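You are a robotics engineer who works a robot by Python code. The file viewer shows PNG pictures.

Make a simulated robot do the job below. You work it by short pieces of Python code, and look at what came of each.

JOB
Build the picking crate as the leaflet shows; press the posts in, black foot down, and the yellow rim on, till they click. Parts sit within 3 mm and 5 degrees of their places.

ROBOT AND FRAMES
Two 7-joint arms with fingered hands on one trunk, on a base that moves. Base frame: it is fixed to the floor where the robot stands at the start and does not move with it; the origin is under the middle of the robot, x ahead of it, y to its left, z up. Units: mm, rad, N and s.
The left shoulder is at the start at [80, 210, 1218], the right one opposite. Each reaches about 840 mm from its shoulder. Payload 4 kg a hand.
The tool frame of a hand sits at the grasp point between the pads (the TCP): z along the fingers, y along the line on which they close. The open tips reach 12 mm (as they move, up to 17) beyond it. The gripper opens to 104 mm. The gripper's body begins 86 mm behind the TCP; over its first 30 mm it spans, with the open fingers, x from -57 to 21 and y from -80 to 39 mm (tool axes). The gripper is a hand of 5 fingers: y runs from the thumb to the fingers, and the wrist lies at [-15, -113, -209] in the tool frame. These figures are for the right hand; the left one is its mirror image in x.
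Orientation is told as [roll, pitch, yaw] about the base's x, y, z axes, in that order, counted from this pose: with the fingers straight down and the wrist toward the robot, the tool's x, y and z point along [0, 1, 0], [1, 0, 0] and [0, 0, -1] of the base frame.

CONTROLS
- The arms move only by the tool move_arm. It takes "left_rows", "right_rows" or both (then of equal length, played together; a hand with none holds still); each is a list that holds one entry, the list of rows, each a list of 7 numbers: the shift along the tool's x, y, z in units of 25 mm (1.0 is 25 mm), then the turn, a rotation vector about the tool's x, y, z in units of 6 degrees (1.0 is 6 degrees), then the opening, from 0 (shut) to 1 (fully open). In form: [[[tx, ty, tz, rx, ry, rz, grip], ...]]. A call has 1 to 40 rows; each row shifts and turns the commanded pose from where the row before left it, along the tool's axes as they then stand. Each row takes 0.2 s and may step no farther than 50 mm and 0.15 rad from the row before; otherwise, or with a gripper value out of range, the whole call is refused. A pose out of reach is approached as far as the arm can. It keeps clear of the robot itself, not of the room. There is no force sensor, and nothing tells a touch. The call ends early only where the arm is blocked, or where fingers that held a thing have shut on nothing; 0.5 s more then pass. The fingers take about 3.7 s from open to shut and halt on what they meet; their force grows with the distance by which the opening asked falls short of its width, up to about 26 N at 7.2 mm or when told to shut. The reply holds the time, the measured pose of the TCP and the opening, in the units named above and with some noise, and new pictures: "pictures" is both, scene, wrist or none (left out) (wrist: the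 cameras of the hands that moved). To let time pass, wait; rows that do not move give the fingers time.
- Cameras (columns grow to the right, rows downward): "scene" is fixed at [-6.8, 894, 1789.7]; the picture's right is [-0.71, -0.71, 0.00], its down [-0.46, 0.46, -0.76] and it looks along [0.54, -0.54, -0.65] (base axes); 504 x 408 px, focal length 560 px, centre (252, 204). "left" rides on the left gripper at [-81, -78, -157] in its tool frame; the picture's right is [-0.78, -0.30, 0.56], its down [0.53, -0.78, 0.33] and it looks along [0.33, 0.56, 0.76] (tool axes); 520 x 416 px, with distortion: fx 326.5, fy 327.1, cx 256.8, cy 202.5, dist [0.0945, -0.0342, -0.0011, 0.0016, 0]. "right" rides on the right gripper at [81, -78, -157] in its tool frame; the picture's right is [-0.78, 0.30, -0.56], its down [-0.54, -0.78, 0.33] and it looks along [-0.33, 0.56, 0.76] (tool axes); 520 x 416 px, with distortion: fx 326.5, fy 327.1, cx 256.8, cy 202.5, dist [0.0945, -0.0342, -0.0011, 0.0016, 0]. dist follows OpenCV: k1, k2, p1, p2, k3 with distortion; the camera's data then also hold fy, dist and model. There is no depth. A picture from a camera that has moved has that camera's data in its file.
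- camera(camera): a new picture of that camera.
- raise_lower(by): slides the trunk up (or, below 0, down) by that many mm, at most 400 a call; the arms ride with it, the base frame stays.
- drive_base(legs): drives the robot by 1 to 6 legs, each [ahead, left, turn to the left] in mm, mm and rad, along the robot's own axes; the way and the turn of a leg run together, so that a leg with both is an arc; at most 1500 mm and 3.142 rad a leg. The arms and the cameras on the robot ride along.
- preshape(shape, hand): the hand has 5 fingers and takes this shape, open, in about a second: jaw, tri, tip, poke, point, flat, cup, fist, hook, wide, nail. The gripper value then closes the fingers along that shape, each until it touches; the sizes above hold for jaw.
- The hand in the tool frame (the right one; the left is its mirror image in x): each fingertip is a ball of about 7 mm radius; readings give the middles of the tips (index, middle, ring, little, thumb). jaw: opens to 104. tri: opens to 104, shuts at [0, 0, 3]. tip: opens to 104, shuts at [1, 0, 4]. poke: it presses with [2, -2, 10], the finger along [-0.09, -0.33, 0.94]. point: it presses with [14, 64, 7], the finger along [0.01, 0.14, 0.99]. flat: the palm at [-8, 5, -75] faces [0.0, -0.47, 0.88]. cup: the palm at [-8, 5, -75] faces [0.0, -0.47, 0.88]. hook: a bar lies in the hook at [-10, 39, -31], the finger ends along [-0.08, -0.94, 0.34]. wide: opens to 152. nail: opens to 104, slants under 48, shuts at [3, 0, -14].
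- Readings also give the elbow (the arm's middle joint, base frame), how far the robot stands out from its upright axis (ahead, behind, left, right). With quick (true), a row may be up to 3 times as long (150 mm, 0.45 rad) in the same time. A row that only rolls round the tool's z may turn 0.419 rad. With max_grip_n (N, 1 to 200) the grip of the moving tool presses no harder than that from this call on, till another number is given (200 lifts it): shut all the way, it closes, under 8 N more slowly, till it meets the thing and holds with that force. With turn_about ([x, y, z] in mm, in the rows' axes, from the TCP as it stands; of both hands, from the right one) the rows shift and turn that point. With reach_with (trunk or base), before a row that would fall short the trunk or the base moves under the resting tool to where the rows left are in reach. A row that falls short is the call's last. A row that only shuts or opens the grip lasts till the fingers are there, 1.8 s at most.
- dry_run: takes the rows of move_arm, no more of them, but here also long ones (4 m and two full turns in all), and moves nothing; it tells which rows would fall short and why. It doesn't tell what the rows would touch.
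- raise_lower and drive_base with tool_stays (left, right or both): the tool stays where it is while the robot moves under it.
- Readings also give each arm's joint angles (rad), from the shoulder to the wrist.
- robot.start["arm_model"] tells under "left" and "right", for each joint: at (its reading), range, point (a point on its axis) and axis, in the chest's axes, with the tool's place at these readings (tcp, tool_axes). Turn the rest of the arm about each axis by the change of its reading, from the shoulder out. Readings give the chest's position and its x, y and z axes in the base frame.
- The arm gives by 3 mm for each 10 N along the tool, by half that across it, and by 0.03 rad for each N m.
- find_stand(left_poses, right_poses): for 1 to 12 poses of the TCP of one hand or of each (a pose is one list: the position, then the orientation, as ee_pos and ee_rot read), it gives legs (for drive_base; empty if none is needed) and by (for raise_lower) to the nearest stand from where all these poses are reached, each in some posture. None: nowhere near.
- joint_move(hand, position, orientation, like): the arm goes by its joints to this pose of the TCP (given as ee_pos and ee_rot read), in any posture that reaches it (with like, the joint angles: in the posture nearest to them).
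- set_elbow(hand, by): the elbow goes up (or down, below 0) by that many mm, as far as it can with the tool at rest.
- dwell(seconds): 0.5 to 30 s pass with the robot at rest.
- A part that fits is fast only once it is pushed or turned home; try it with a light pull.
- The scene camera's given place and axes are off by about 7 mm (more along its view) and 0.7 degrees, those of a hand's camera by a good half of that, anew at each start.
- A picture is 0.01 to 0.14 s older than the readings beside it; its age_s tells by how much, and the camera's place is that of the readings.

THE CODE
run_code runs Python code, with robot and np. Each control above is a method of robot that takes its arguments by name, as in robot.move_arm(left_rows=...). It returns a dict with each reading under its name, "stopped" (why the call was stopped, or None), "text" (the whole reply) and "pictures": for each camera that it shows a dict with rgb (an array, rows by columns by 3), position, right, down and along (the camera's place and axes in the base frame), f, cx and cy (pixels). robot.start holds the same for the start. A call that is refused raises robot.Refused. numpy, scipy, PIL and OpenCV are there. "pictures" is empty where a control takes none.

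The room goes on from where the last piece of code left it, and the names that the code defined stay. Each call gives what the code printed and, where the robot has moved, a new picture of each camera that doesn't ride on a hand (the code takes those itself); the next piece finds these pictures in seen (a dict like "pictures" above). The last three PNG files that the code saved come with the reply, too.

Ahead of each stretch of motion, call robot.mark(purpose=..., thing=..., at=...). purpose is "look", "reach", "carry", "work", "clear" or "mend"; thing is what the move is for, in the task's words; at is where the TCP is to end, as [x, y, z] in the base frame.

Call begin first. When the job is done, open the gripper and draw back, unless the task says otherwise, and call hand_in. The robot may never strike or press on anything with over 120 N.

Request:
begin()

```text
The code runs in /workdir/runs/start0.
time_s: 0.0
left_ee_pos: [469.3, 343.7, 1074.5]
left_ee_rot: [-0.002, 0.002, 0.0]
left_finger_gap: 103.7
left_shape: jaw
left_fingertips: [[-5.6, 58.7, 2.9], [10.8, 59.4, 3.7], [27.7, 59.6, 0.5], [43.4, 57.1, -19.2], [0.1, -58.7, 2.4]]
left_joint angles: [0.791, 0.874, -0.356, 1.897, 0.613, -2.012, 0.002]
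left_elbow: [226.1, 368.0, 1011.2]
right_ee_pos: [492.1, -48.9, 1157.8]
right_ee_rot: [0.001, 0.0, 0.0]
right_finger_gap: 103.7
right_shape: jaw
right_fingertips: [[6.3, 58.7, 3.4], [-10.9, 59.3, 4.1], [-27.9, 58.9, -0.3], [-42.4, 57.3, -19.4], [0.3, -59.0, 2.0]]
right_joint angles: [-0.855, 1.232, 0.487, 1.724, -0.873, -2.014, -0.215]
right_elbow: [253.1, 5.9, 1100.5]
trunk travel left (down, up): [-593.0, 247.0]
robot x, y, heading: [-0.8, -0.3, 0.001]
stands out: [567.0, 270.0, 439.0, 299.0]
chest position: [2.9, 0.2, 1218.8]
chest axes: [[1.0, 0.0, -0.0025], [0.0, 1.0, -0.0014], [0.0025, 0.0014, 1.0]]
at 0 s; pictures: scene
```

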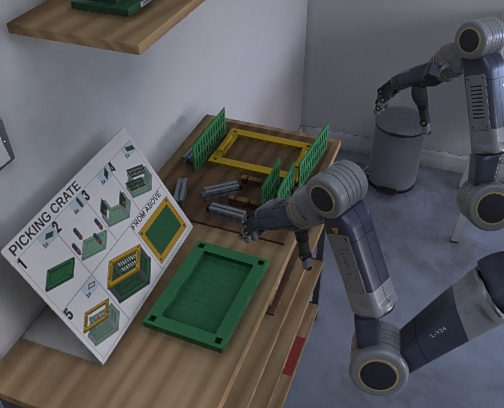

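```python
from PIL import Image
import cv2, json
print(robot.start.keys())
print(robot.start['arm_model'])
P={}
for c in ['scene','left','right']:
    r=robot.camera(camera=c)
    p=r['pictures'][c]; P[c]=p
    print(c,{k:v for k,v in p.items() if k!='rgb'})
    im=Image.fromarray(p['rgb']); im=im.resize((im.width*3,im.height*3),Image.LANCZOS); im.save(c+'.png')
```

```text
dict_keys(['stopped', 'text', 'time_s', 'left_ee_pos', 'left_ee_rot', 'left_finger_gap', 'left_shape', 'left_fingertips', 'left_joint angles', 'left_elbow', 'right_ee_pos', 'right_ee_rot', 'right_finger_gap', 'right_shape', 'right_fingertips', 'right_joint angles', 'right_elbow', 'trunk travel left (down, up)', 'robot x, y, heading', 'stands out', 'chest position', 'chest axes', 'pictures', 'arm_model'])
{'left': {'at': [0.79081, 0.87389, -0.35587, 1.8963, 0.61296, -2.01306, 0.00122], 'range': [[-1.8675, 1.8675], [-1.15192, 2.16421], [-2.56563, 2.56563], [0.03491, 2.56563], [-2.86234, 2.86234], [-2.00713, 2.00713], [-3.00197, 3.00197]], 'point': [[76.7, 208.2, 70.6], [76.9, 208.3, 0.6], [125.6, 257.5, -57.0], [225.8, 368.5, -205.7], [255.5, 356.8, -113.0], [349.5, 356.2, 68.0], [391.9, 356.3, 12.3]], 'axis': [[-0.0025, -0.0014, 1.0], [0.7109, -0.7033, 0.0008], [-0.5409, -0.5461, 0.6397], [0.5098, -0.8178, -0.2671], [-0.4608, 0.0026, -0.8875], [-0.0009, -1.0, -0.0024], [-0.6049, -0.0014, 0.7963]], 'slides': [False, False, False, False, False, False, False], 'tcp': [463.8, 341.6, -140.8], 'tool_axes': [[0.0, 1.0, 0.0017], [1.0, 0.0, 0.0039], [0.0039, 0.0017, -1.0]]}, 'right': {'at': [-0.85486, 1.23203, 0.48695, 1.72351, -0.87336, -2.01428, -0.21468], 'range': [[-1.8675, 1.8675], [-1.15192, 2.16421], [-2.56563, 2.56563], [0.03491, 2.56563], [-2.86234, 2.86234], [-2.00713, 2.00713], [-3.00197, 3.00197]],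 'point': [[76.7, -211.8, 70.0], [76.9, -211.7, 0.0], [132.7, -147.6, -29.7], [252.0, 3.7, -115.6], [280.6, -28.8, -27.6], [371.0, -68.4, 150.9], [413.4, -68.2, 95.2]], 'axis': [[0.0025, 0.0014, -1.0], [0.7545, -0.6563, 0.001], [0.6199, 0.712, -0.3298], [0.5658, -0.6968, -0.4409], [0.4431, -0.1941, 0.8752], [-0.1697, -0.9768, -0.1307], [0.605, 0.0014, -0.7963]], 'slides': [False, False, False, False, False, False, False], 'tcp': [485.3, -53.0, -57.8], 'tool_axes': [[0.0001, 1.0, 0.0019], [1.0, -0.0001, 0.0039], [0.0039, 0.0019, -1.0]]}}
scene {'position': array([  -6.8,  894. , 1789.7]), 'right': array([-0.7076, -0.7066,  0.    ]), 'down': array([-0.4563,  0.4569, -0.7635]), 'along': array([ 0.5395, -0.5403, -0.6458]), 'f': 560.5, 'cx': 252.0, 'cy': 204.0, 'age_s': 0.091}
left {'position': array([ 391.4,  263.5, 1231.3]), 'right': array([-0.2972, -0.7765, -0.5556]), 'down': array([-0.7777,  0.5344, -0.3309]), 'along': array([ 0.5539,  0.3337, -0.7627]), 'f': 326.5, 'cx': 256.8, 'cy': 202.5, 'fy': 327.1, 'dist': array([ 0.0945, -0.0342, -0.0011,  0.0016,  0.    ]), 'model': 'radial', 'age_s': 0.095}
right {'position': array([ 414.6,   30.9, 1314.8]), 'right': array([ 0.2963, -0.776 ,  0.5569]), 'down': array([-0.7775, -0.5346, -0.3311]), 'along': array([ 0.5547, -0.3348, -0.7618]), 'f': 326.5, 'cx': 256.8, 'cy': 202.5, 'fy': 327.1, 'dist': array([ 0.0945, -0.0342, -0.0011,  0.0016,  0.    ]), 'model': 'radial', 'age_s': 0.102}
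at 0 s; pictures: scene.png, left.png, right.png
```

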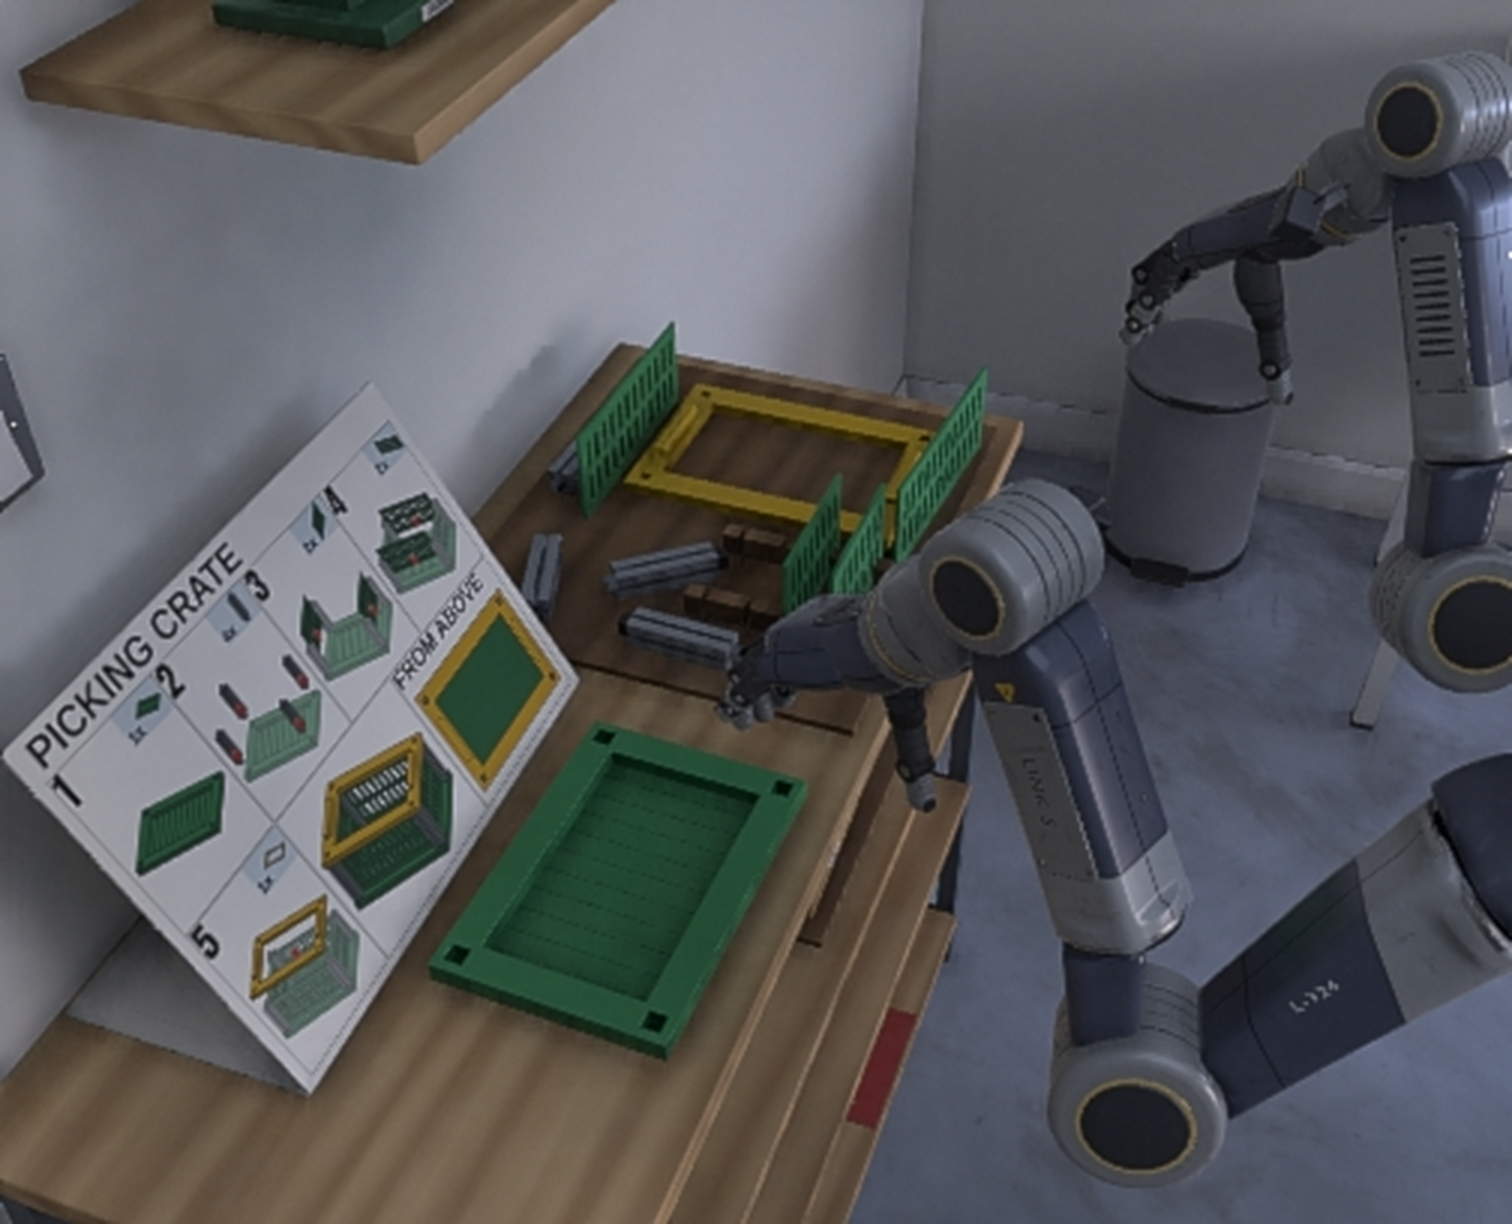

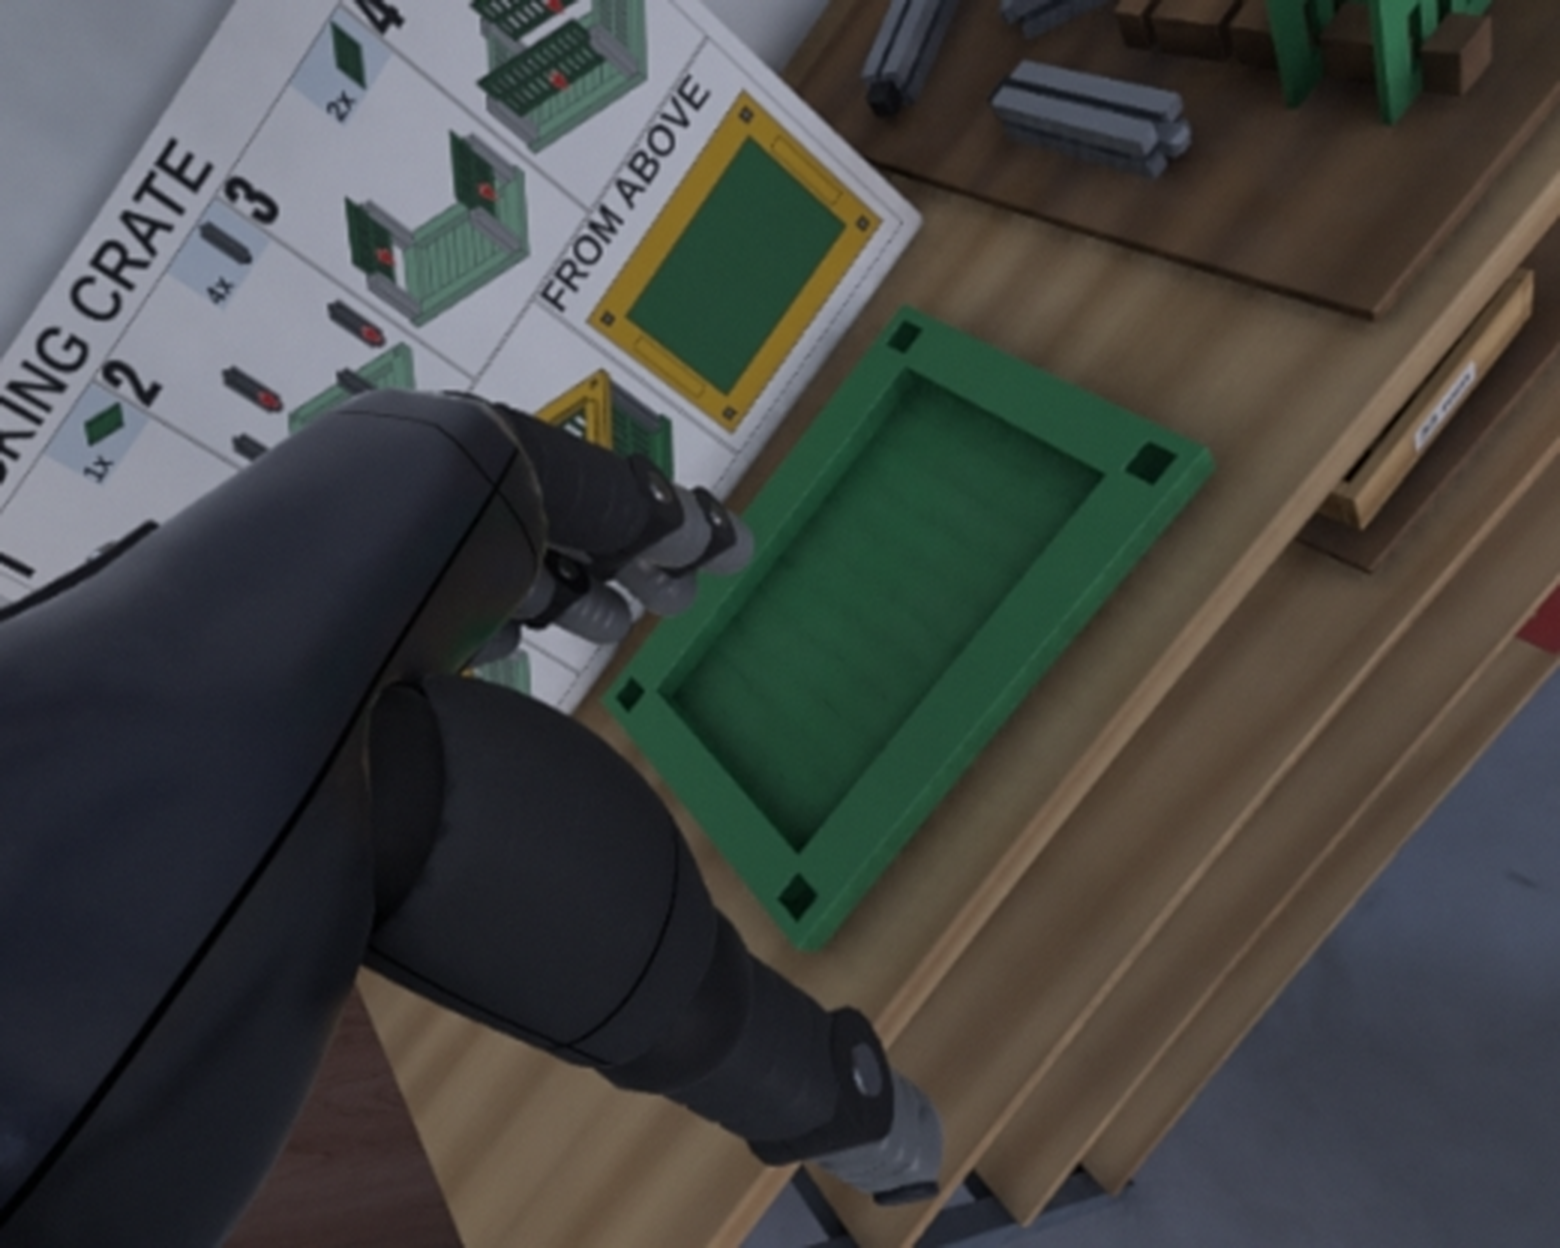

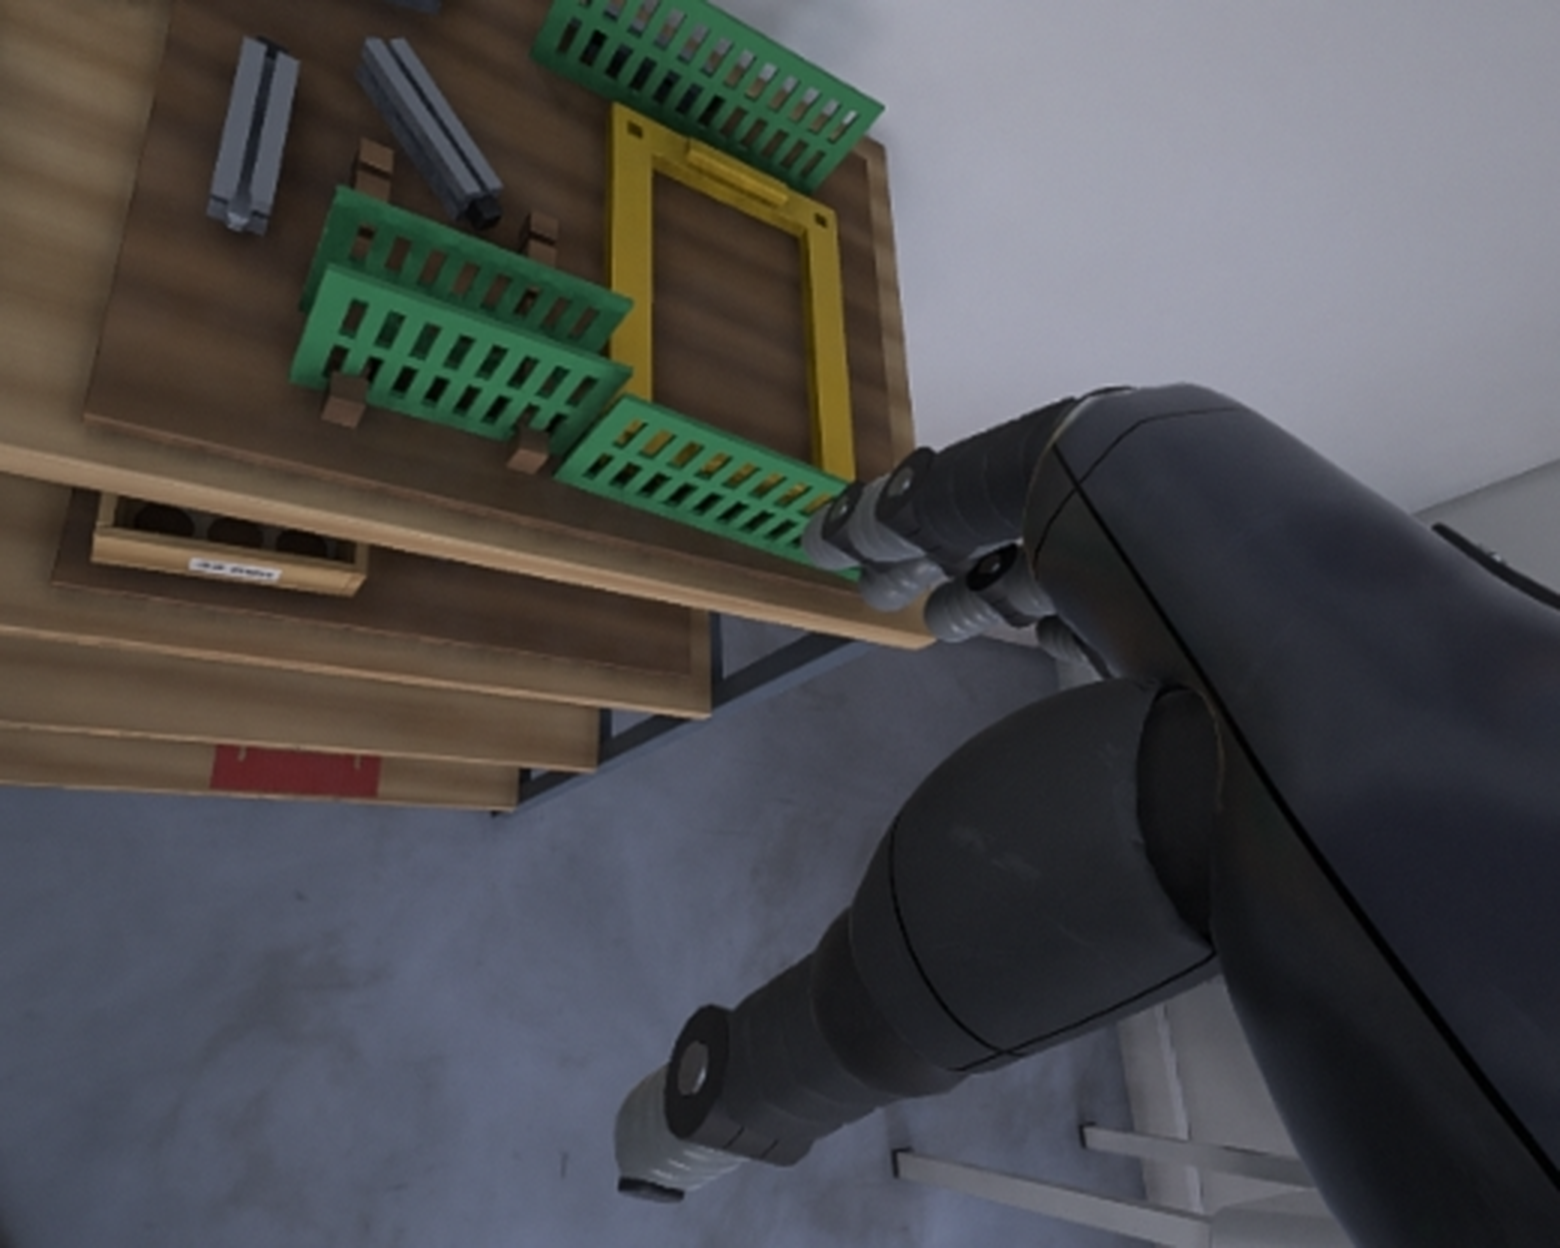

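```python
def snap(c,n=4):
    acc=[]
    for i in range(n):
        r=robot.camera(camera=c); p=r['pictures'][c]; acc.append(p['rgb'].astype(float))
    p=dict(p); p['rgb']=np.clip(np.mean(acc,0),0,255).astype(np.uint8); p['r']={k:v for k,v in r.items() if k not in('pictures','text')}
    return p
def crop(p,box,s,name,gain=1.0,grid=0):
    a=p['rgb'] if isinstance(p,dict) else p
    x0,y0,x1,y1=box
    a=np.clip(a.astype(float)*gain,0,255).astype(np.uint8)
    im=cv2.resize(a[y0:y1,x0:x1],None,fx=s,fy=s,interpolation=cv2.INTER_CUBIC)
    im=np.ascontiguousarray(im)
    if grid:
        for x in range((x0//grid+1)*grid,x1,grid):
            X=int((x-x0+.5)*s); cv2.line(im,(X,0),(X,12),(255,0,0),1); cv2.putText(im,str(x),(X+2,24),0,.45,(255,60,60),1)
        for y in range((y0//grid+1)*grid,y1,grid):
            Y=int((y-y0+.5)*s); cv2.line(im,(0,Y),(12,Y),(255,0,0),1); cv2.putText(im,str(y),(14,Y+4),0,.45,(255,60,60),1)
    Image.fromarray(im).save(name); return im
S0=snap('scene',6);L0=snap('left',6);R0=snap('right',6)
print(L0['r'])
# rectify leaflet
src=np.float32([[0,251],[123,127],[193,227],[103,365]])
dst=np.float32([[0,0],[1500,0],[1500,1050],[0,1050]])
H=cv2.getPerspectiveTransform(src,dst)
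Image.fromarray(cv2.warpPerspective(S0['rgb'],H,(1500,1050),flags=cv2.INTER_CUBIC)).save('a.png')
crop(L0,(0,0,320,250),5,'b.png',1.3)
crop(S0,(150,90,350,260),8,'c.png',1.4,20)
```

```text
{'stopped': None, 'taken': ''}
at 0 s; pictures: a.png, b.png, c.png
```

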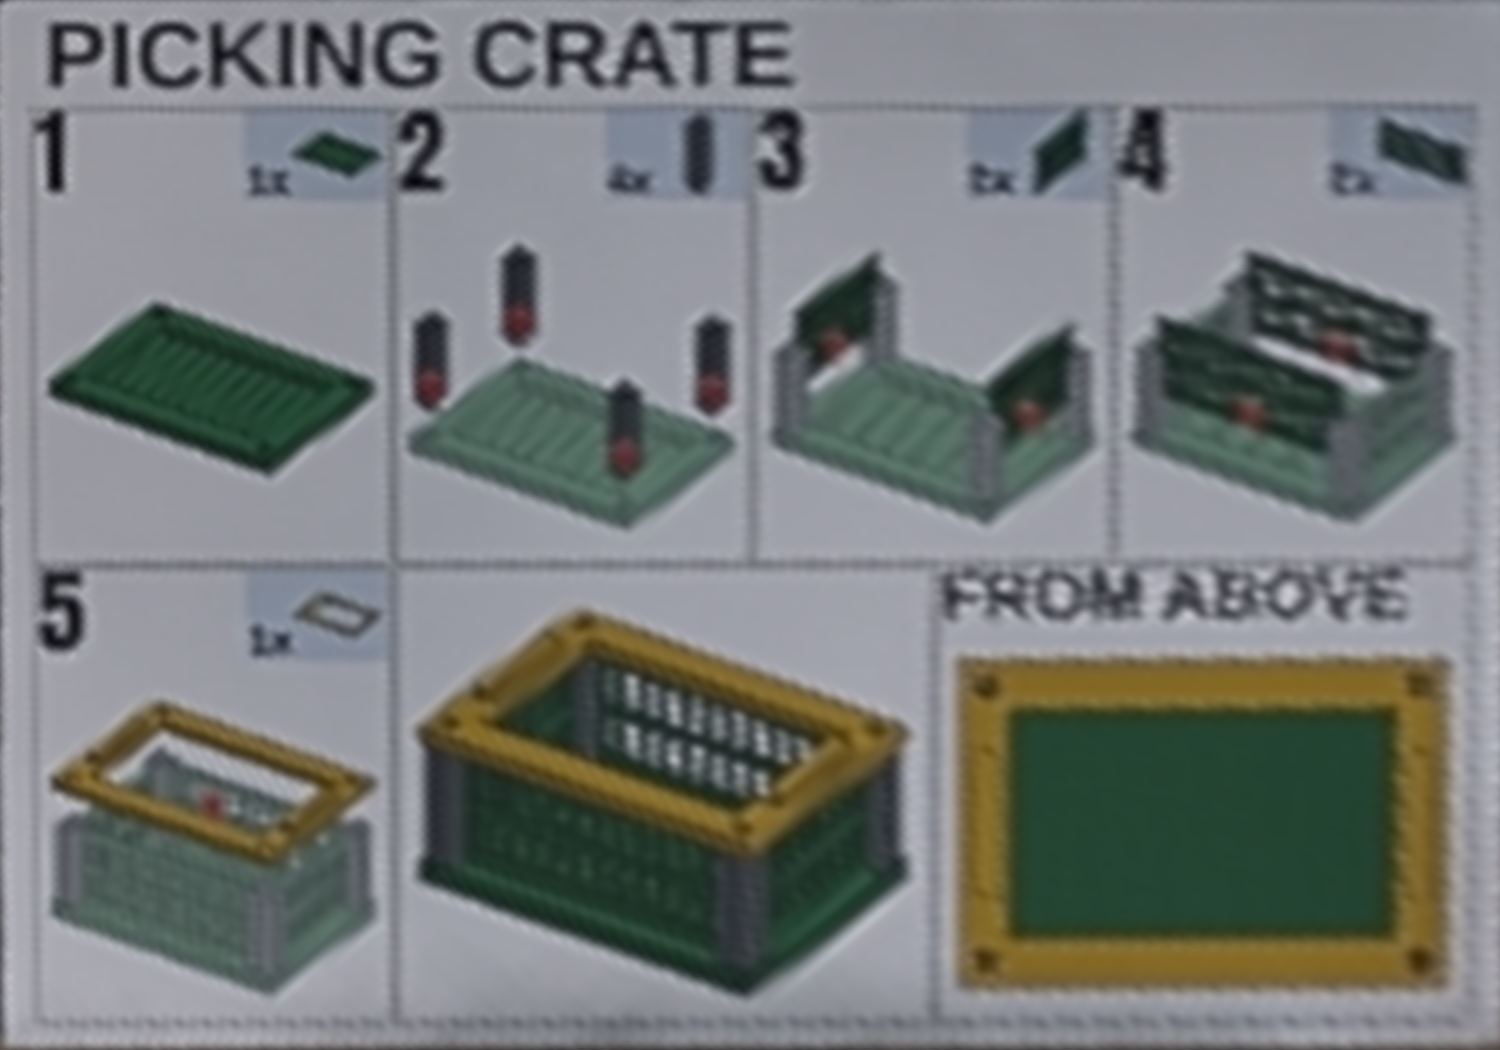

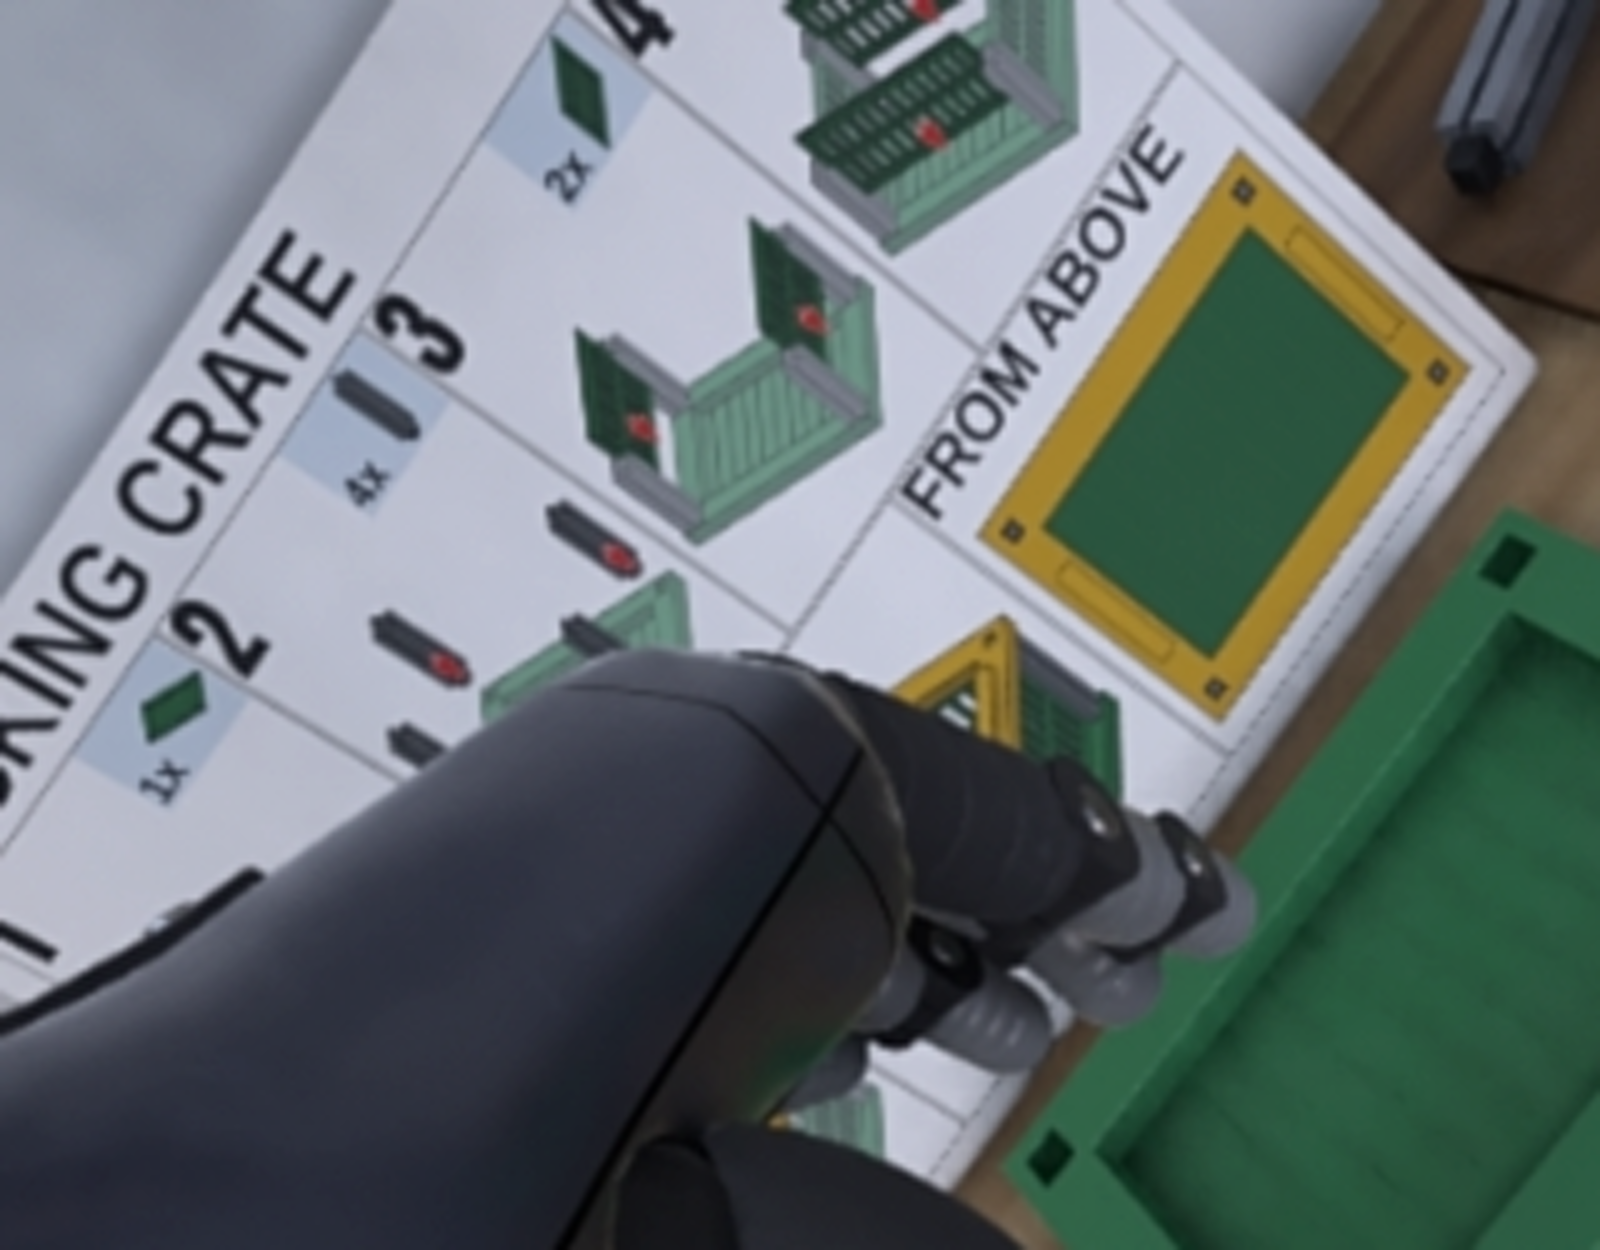

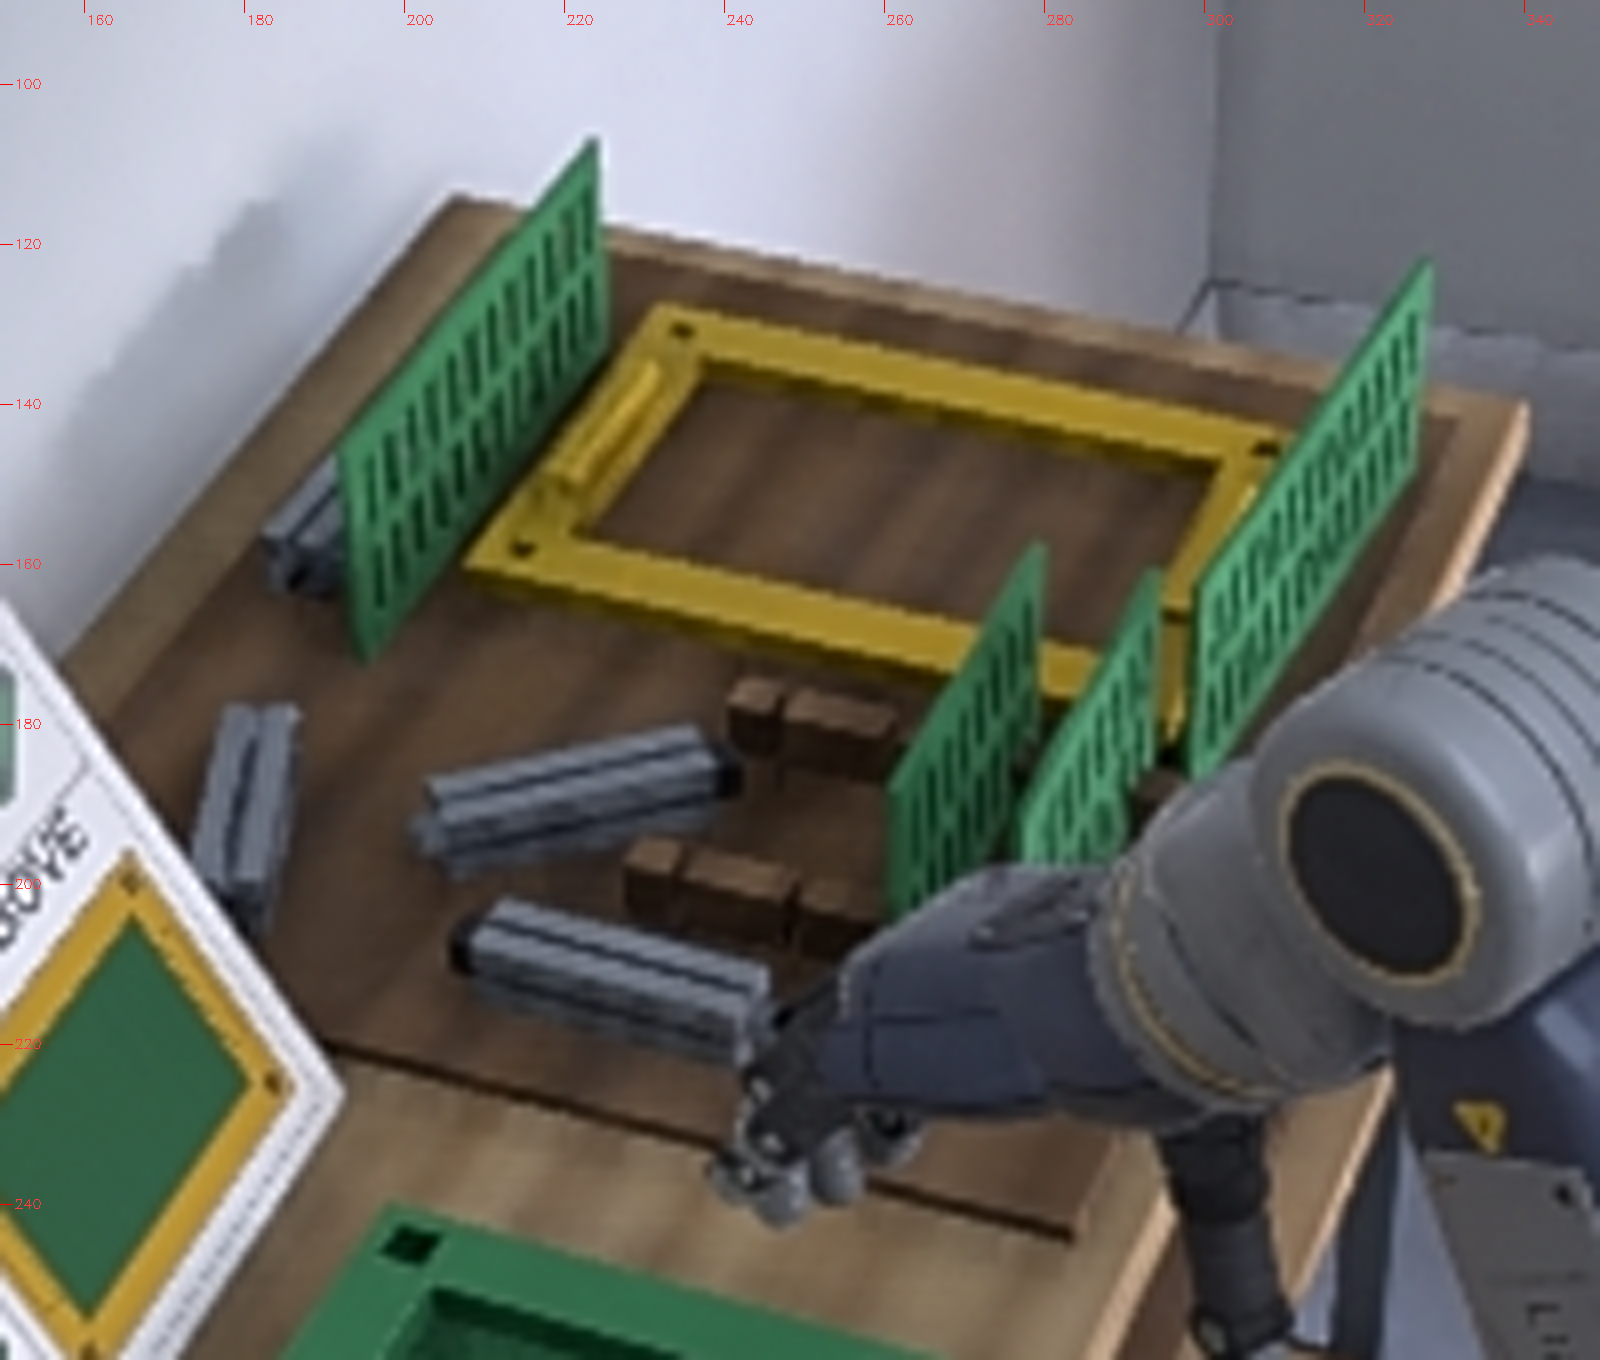

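```python
crop(R0,(50,0,310,210),6,'a.png',1.4,20)
crop(L0,(190,90,420,330),6,'b.png',1.5,20)
crop(S0,(130,225,290,365),9,'c.png',1.4,20)
```

```text
at 0 s; pictures: a.png, b.png, c.png
```

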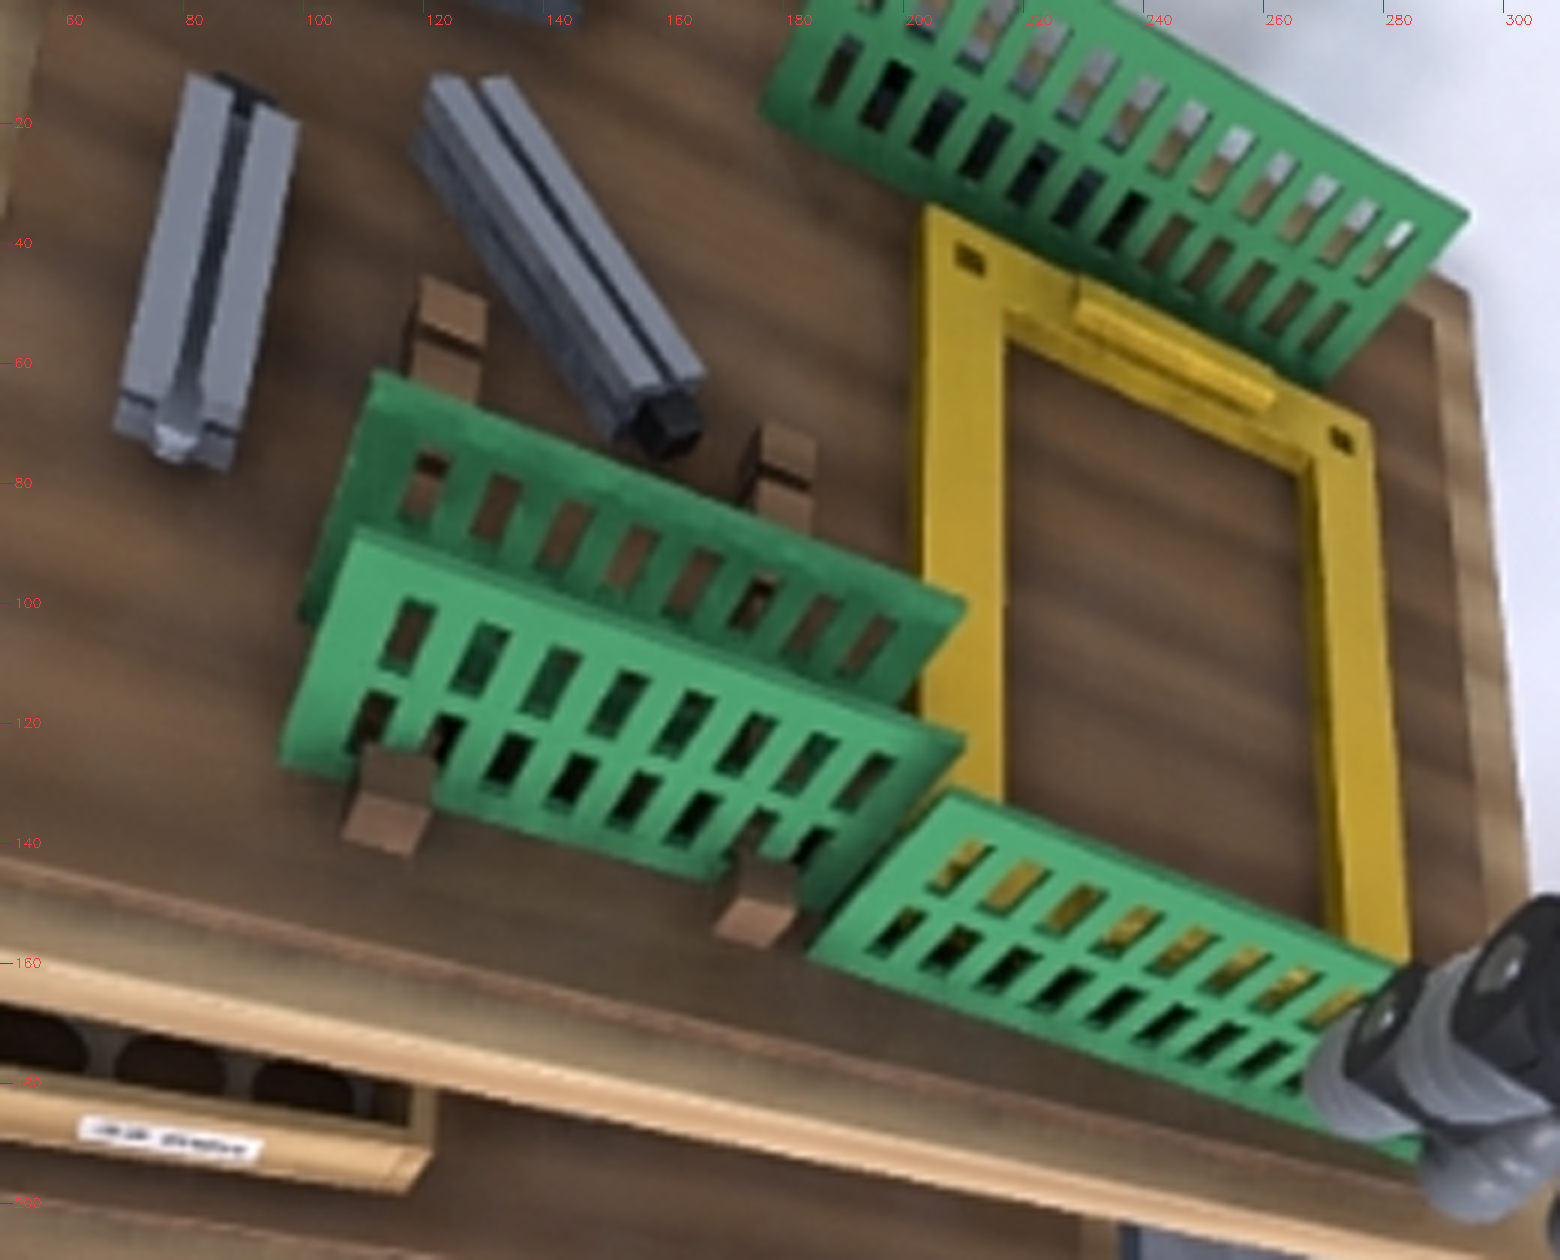

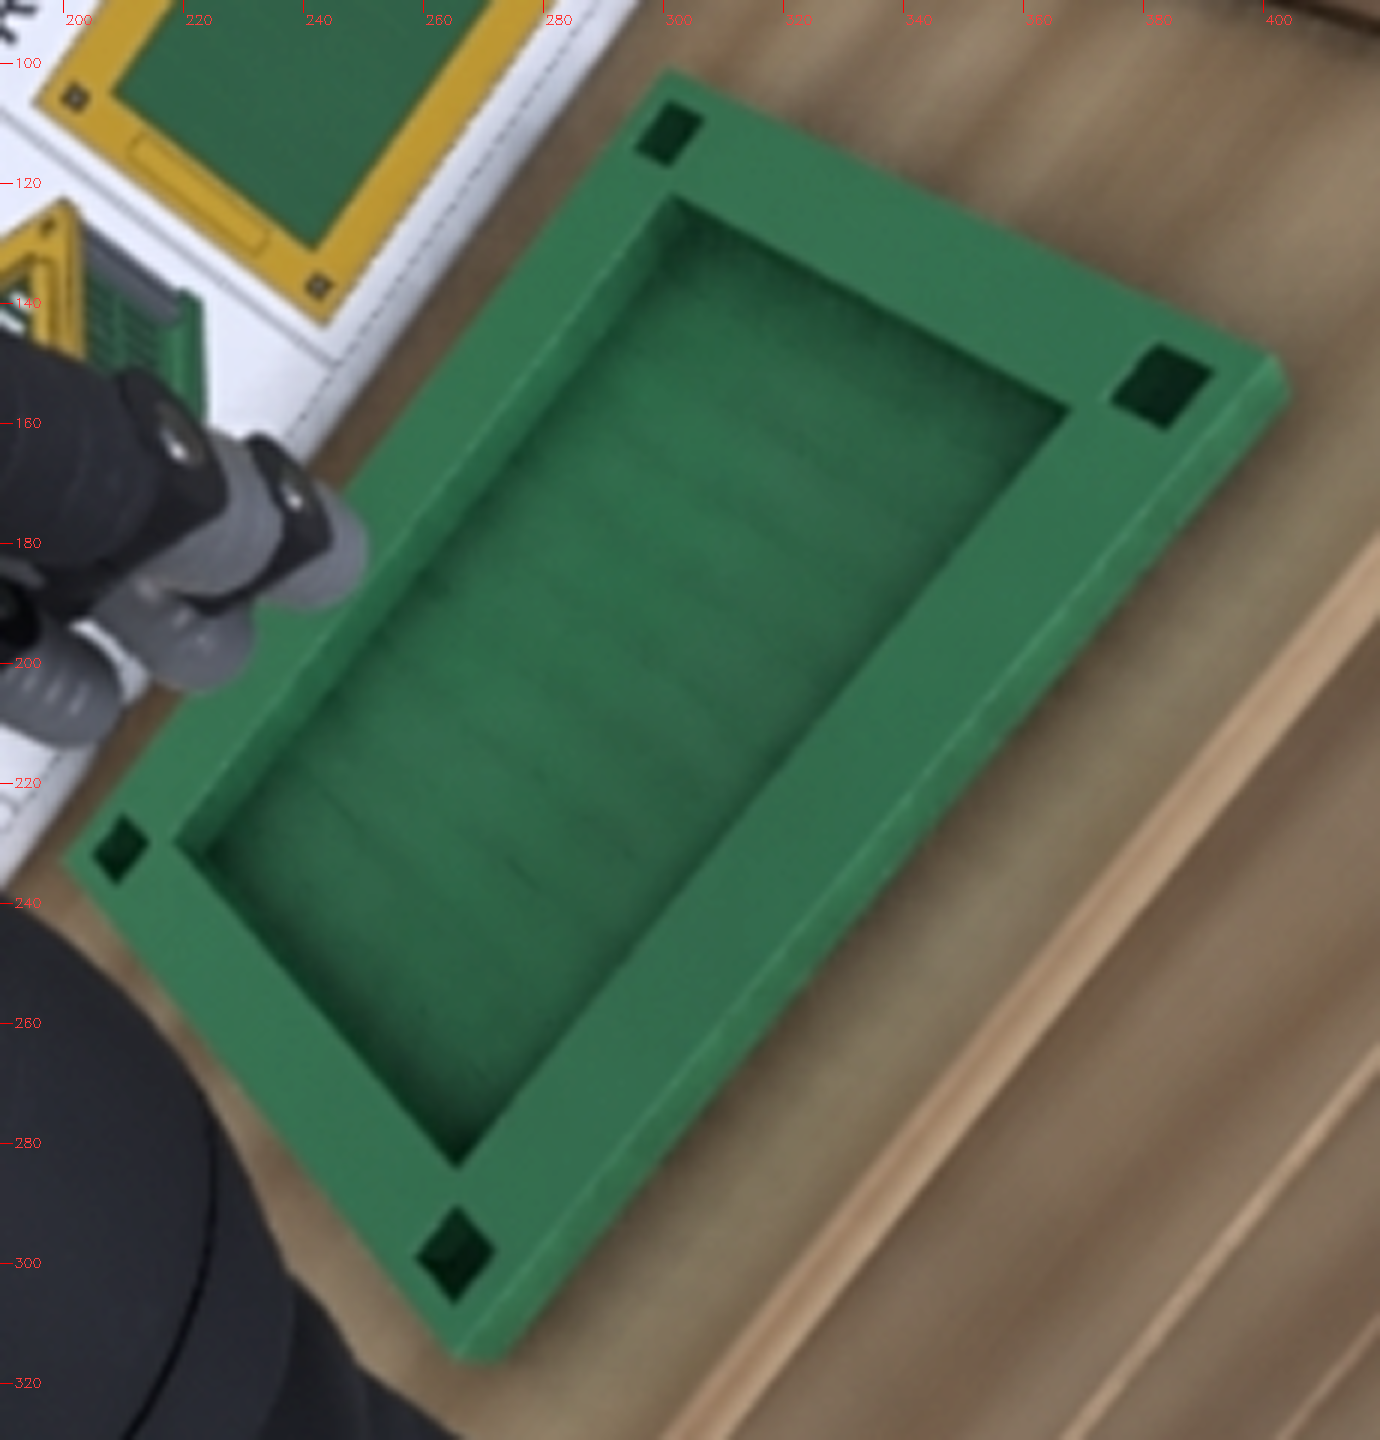

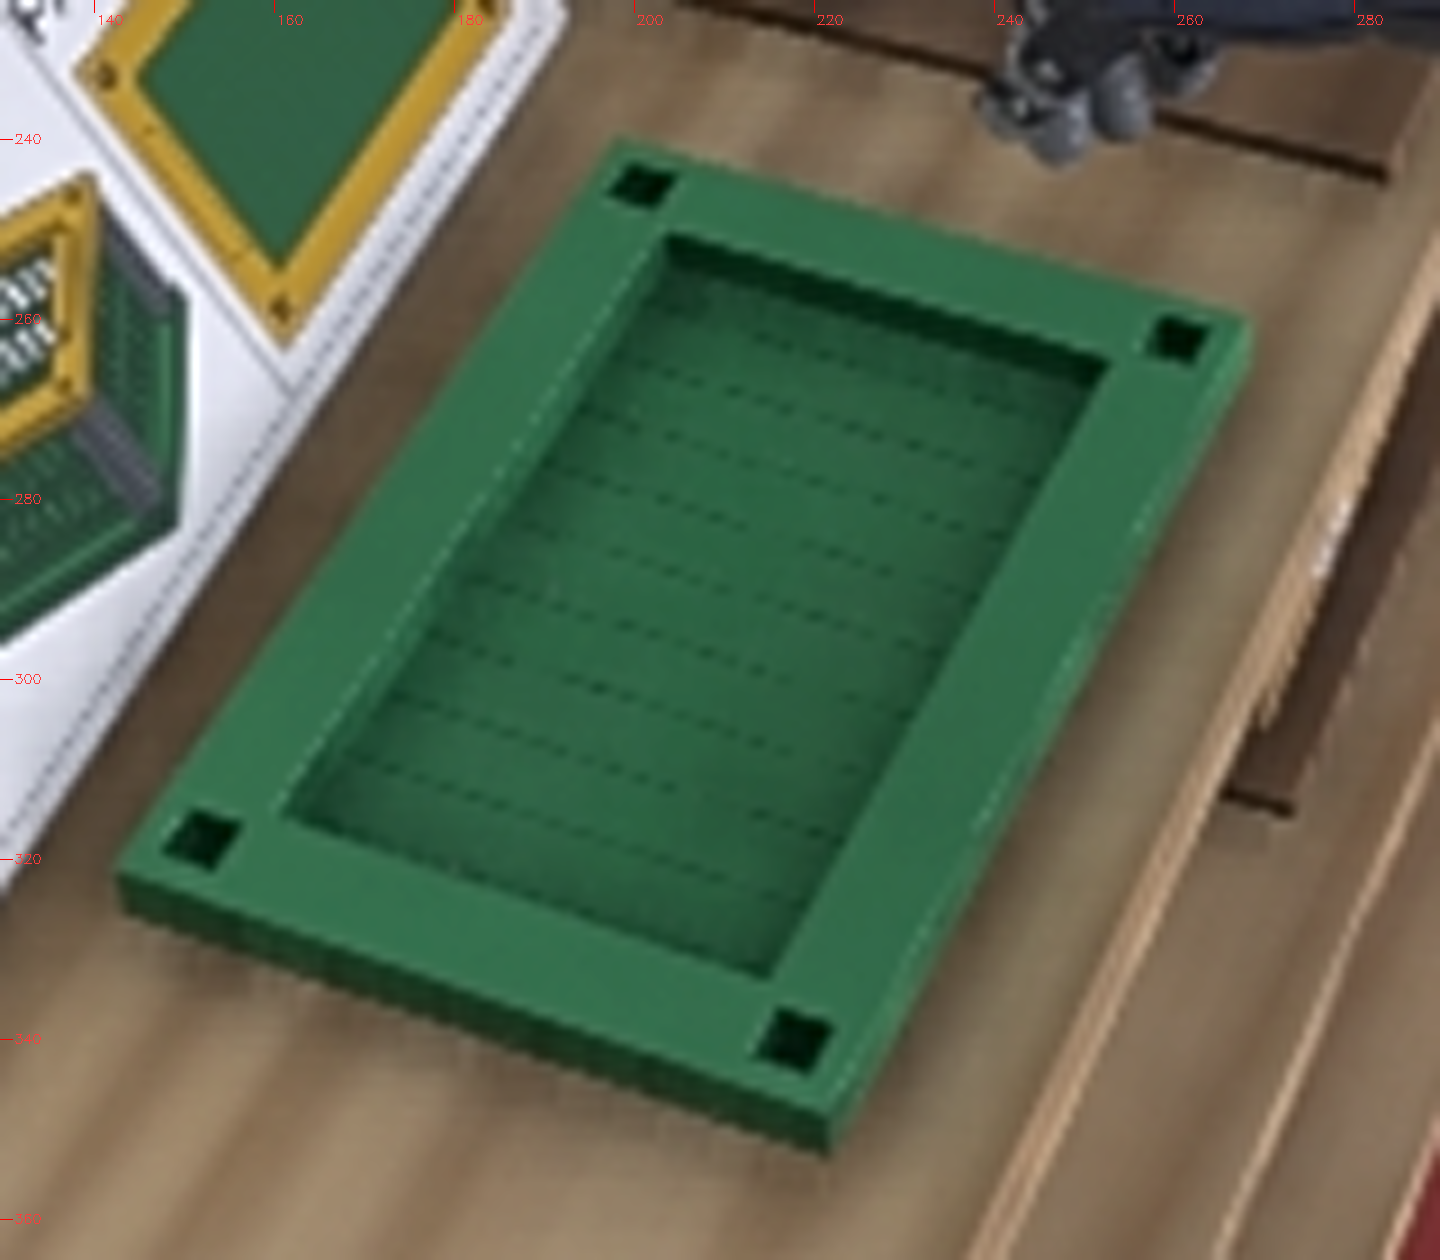

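```python
from scipy.spatial.transform import Rotation as Rot
from scipy.optimize import least_squares
np.set_printoptions(precision=1,suppress=True,linewidth=160)
def Kd(p):
    return np.array([[p['f'],0,p['cx']],[0,p.get('fy',p['f']),p['cy']],[0,0,1.]]), np.array(p.get('dist',np.zeros(5)),float)
def Rc(p):
    M=np.array([p['right'],p['down'],p['along']]).T
    u,s,v=np.linalg.svd(M); return u@v
def ray(p,uv):
    K,d=Kd(p); n=cv2.undistortPoints(np.array([[uv]],float),K,d)[0,0]
    v=Rc(p)@np.array([n[0],n[1],1]); return np.array(p['position'],float),v/np.linalg.norm(v)
def proj(p,X):
    K,d=Kd(p); X=np.atleast_2d(X).astype(float); Y=(X-p['position'])@Rc(p)
    return cv2.projectPoints(Y,np.zeros(3),np.zeros(3),K,d)[0][:,0]
def onz(p,uv,z):
    o,v=ray(p,uv); return o+v*(z-o[2])/v[2]
def tri(obs):
    A=np.zeros((3,3));b=np.zeros(3);rs=[ray(p,uv) for p,uv in obs]
    for o,v in rs:
        M=np.eye(3)-np.outer(v,v);A+=M;b+=M@o
    X=np.linalg.solve(A,b)
    return X,[round(float(np.linalg.norm(np.cross(X-o,v))),1) for o,v in rs]
def cp(x0,y0,s): return lambda X,Y:(x0+X/s-.5,y0+Y/s-.5)
ra=cp(50,0,6);lb=cp(190,90,6);sc=cp(130,225,9);sd=cp(150,90,8);l3=cp(0,0,3)
pairs={
'hFR':[(L0,lb(669,133)),(S0,sc(642,186))],
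'hNR':[(L0,lb(1162,386)),(S0,sc(1177,339))],
'hFL':[(L0,lb(121,849)),(S0,sc(203,840))],
'hNL':[(L0,lb(455,1254)),(S0,sc(795,1039))],
'cFR':[(L0,lb(668,66)),(S0,sc(616,136))],
'cNR':[(L0,lb(1272,355)),(S0,sc(1251,316))],
'cFL':[(L0,lb(60,858)),(S0,sc(116,874))],
'cNL':[(L0,lb(455,1358)),(S0,sc(829,1117))],
'cNLb':[(L0,lb(500,1362)),(S0,sc(829,1158))],
'matNL':[(L0,l3(1374,314)),(S0,sc(1387,173)),(R0,l3(86,415))],
'rimFLh':[(R0,ra(969,258)),(S0,sd(520,549))],
'rimFRh':[(R0,ra(1341,439)),(S0,sd(681,330))],
'LP1 topR':[(R0,ra(1470,213)),(S0,sd(596,136))],
'LP1 botL':[(R0,ra(760,110)),(S0,sd(366,665))],
'LP2 topL':[(R0,ra(948,790)),(S0,sd(1198,580))],
'SP1 topR':[(R0,ra(967,602)),(S0,sd(1041,538))],
'SP2 topR':[(R0,ra(965,738)),(S0,sd(1156,568))],
'SP1 topL':[(R0,ra(375,370)),(S0,sd(890,785))],
'SP2 topL':[(R0,ra(357,528)),(S0,sd(1022,822))],
'p2 foot':[(R0,ra(672,432)),(S0,sd(730,775))],
'table FR':[(R0,ra(1470,290)),(S0,sd(457,195))],
}
for k,v in pairs.items(): print(k,*tri(v))
```

```text
hFR [753.9 305.2 857. ] [1.9, 1.9]
hNR [613.2 247.4 858.7] [1.2, 1.2]
hFL [663.5 519.5 859.2] [3.7, 3.7]
hNL [524.2 461.8 860.3] [2.8, 2.8]
cFR [773.5 297.2 856.4] [1.8, 1.8]
cNR [605.4 228.4 859. ] [1.3, 1.3]
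cFL [671.5 539.1 858.9] [4.9, 4.9]
cNL [504.9 469.9 859.1] [3.2, 3.2]
cNLb [505.6 469.5 841.9] [2.6, 2.6]
matNL [626.5 155.7 847.4] [2.4, 3.5, 5.9]
rimFLh [989.1  49.8 866.7] [5.7, 5.7]
rimFRh [1049.3  -87.4  868.3] [5.5, 5.5]
LP1 topR [1076.   -72.8  947.3] [5.5, 5.5]
LP1 botL [988.4 123.6 855.9] [6.5, 6.5]
LP2 topL [734.6 -17.8 945.4] [3.0, 3.0]
SP1 topR [785.8   1.3 946.9] [3.9, 3.9]
SP2 topR [750.8 -15.1 944.5] [4.1, 4.1]
SP1 topL [732.5 126.4 944.6] [3.8, 3.8]
SP2 topL [694.9 109.5 943.3] [5.0, 5.0]
p2 foot [846.6  85.9 864.7] [6.2, 6.2]
table FR [1207.9 -114.1  850.3] [7.1, 7.1]
at 0 s; pictures: none, as the robot has not moved
```

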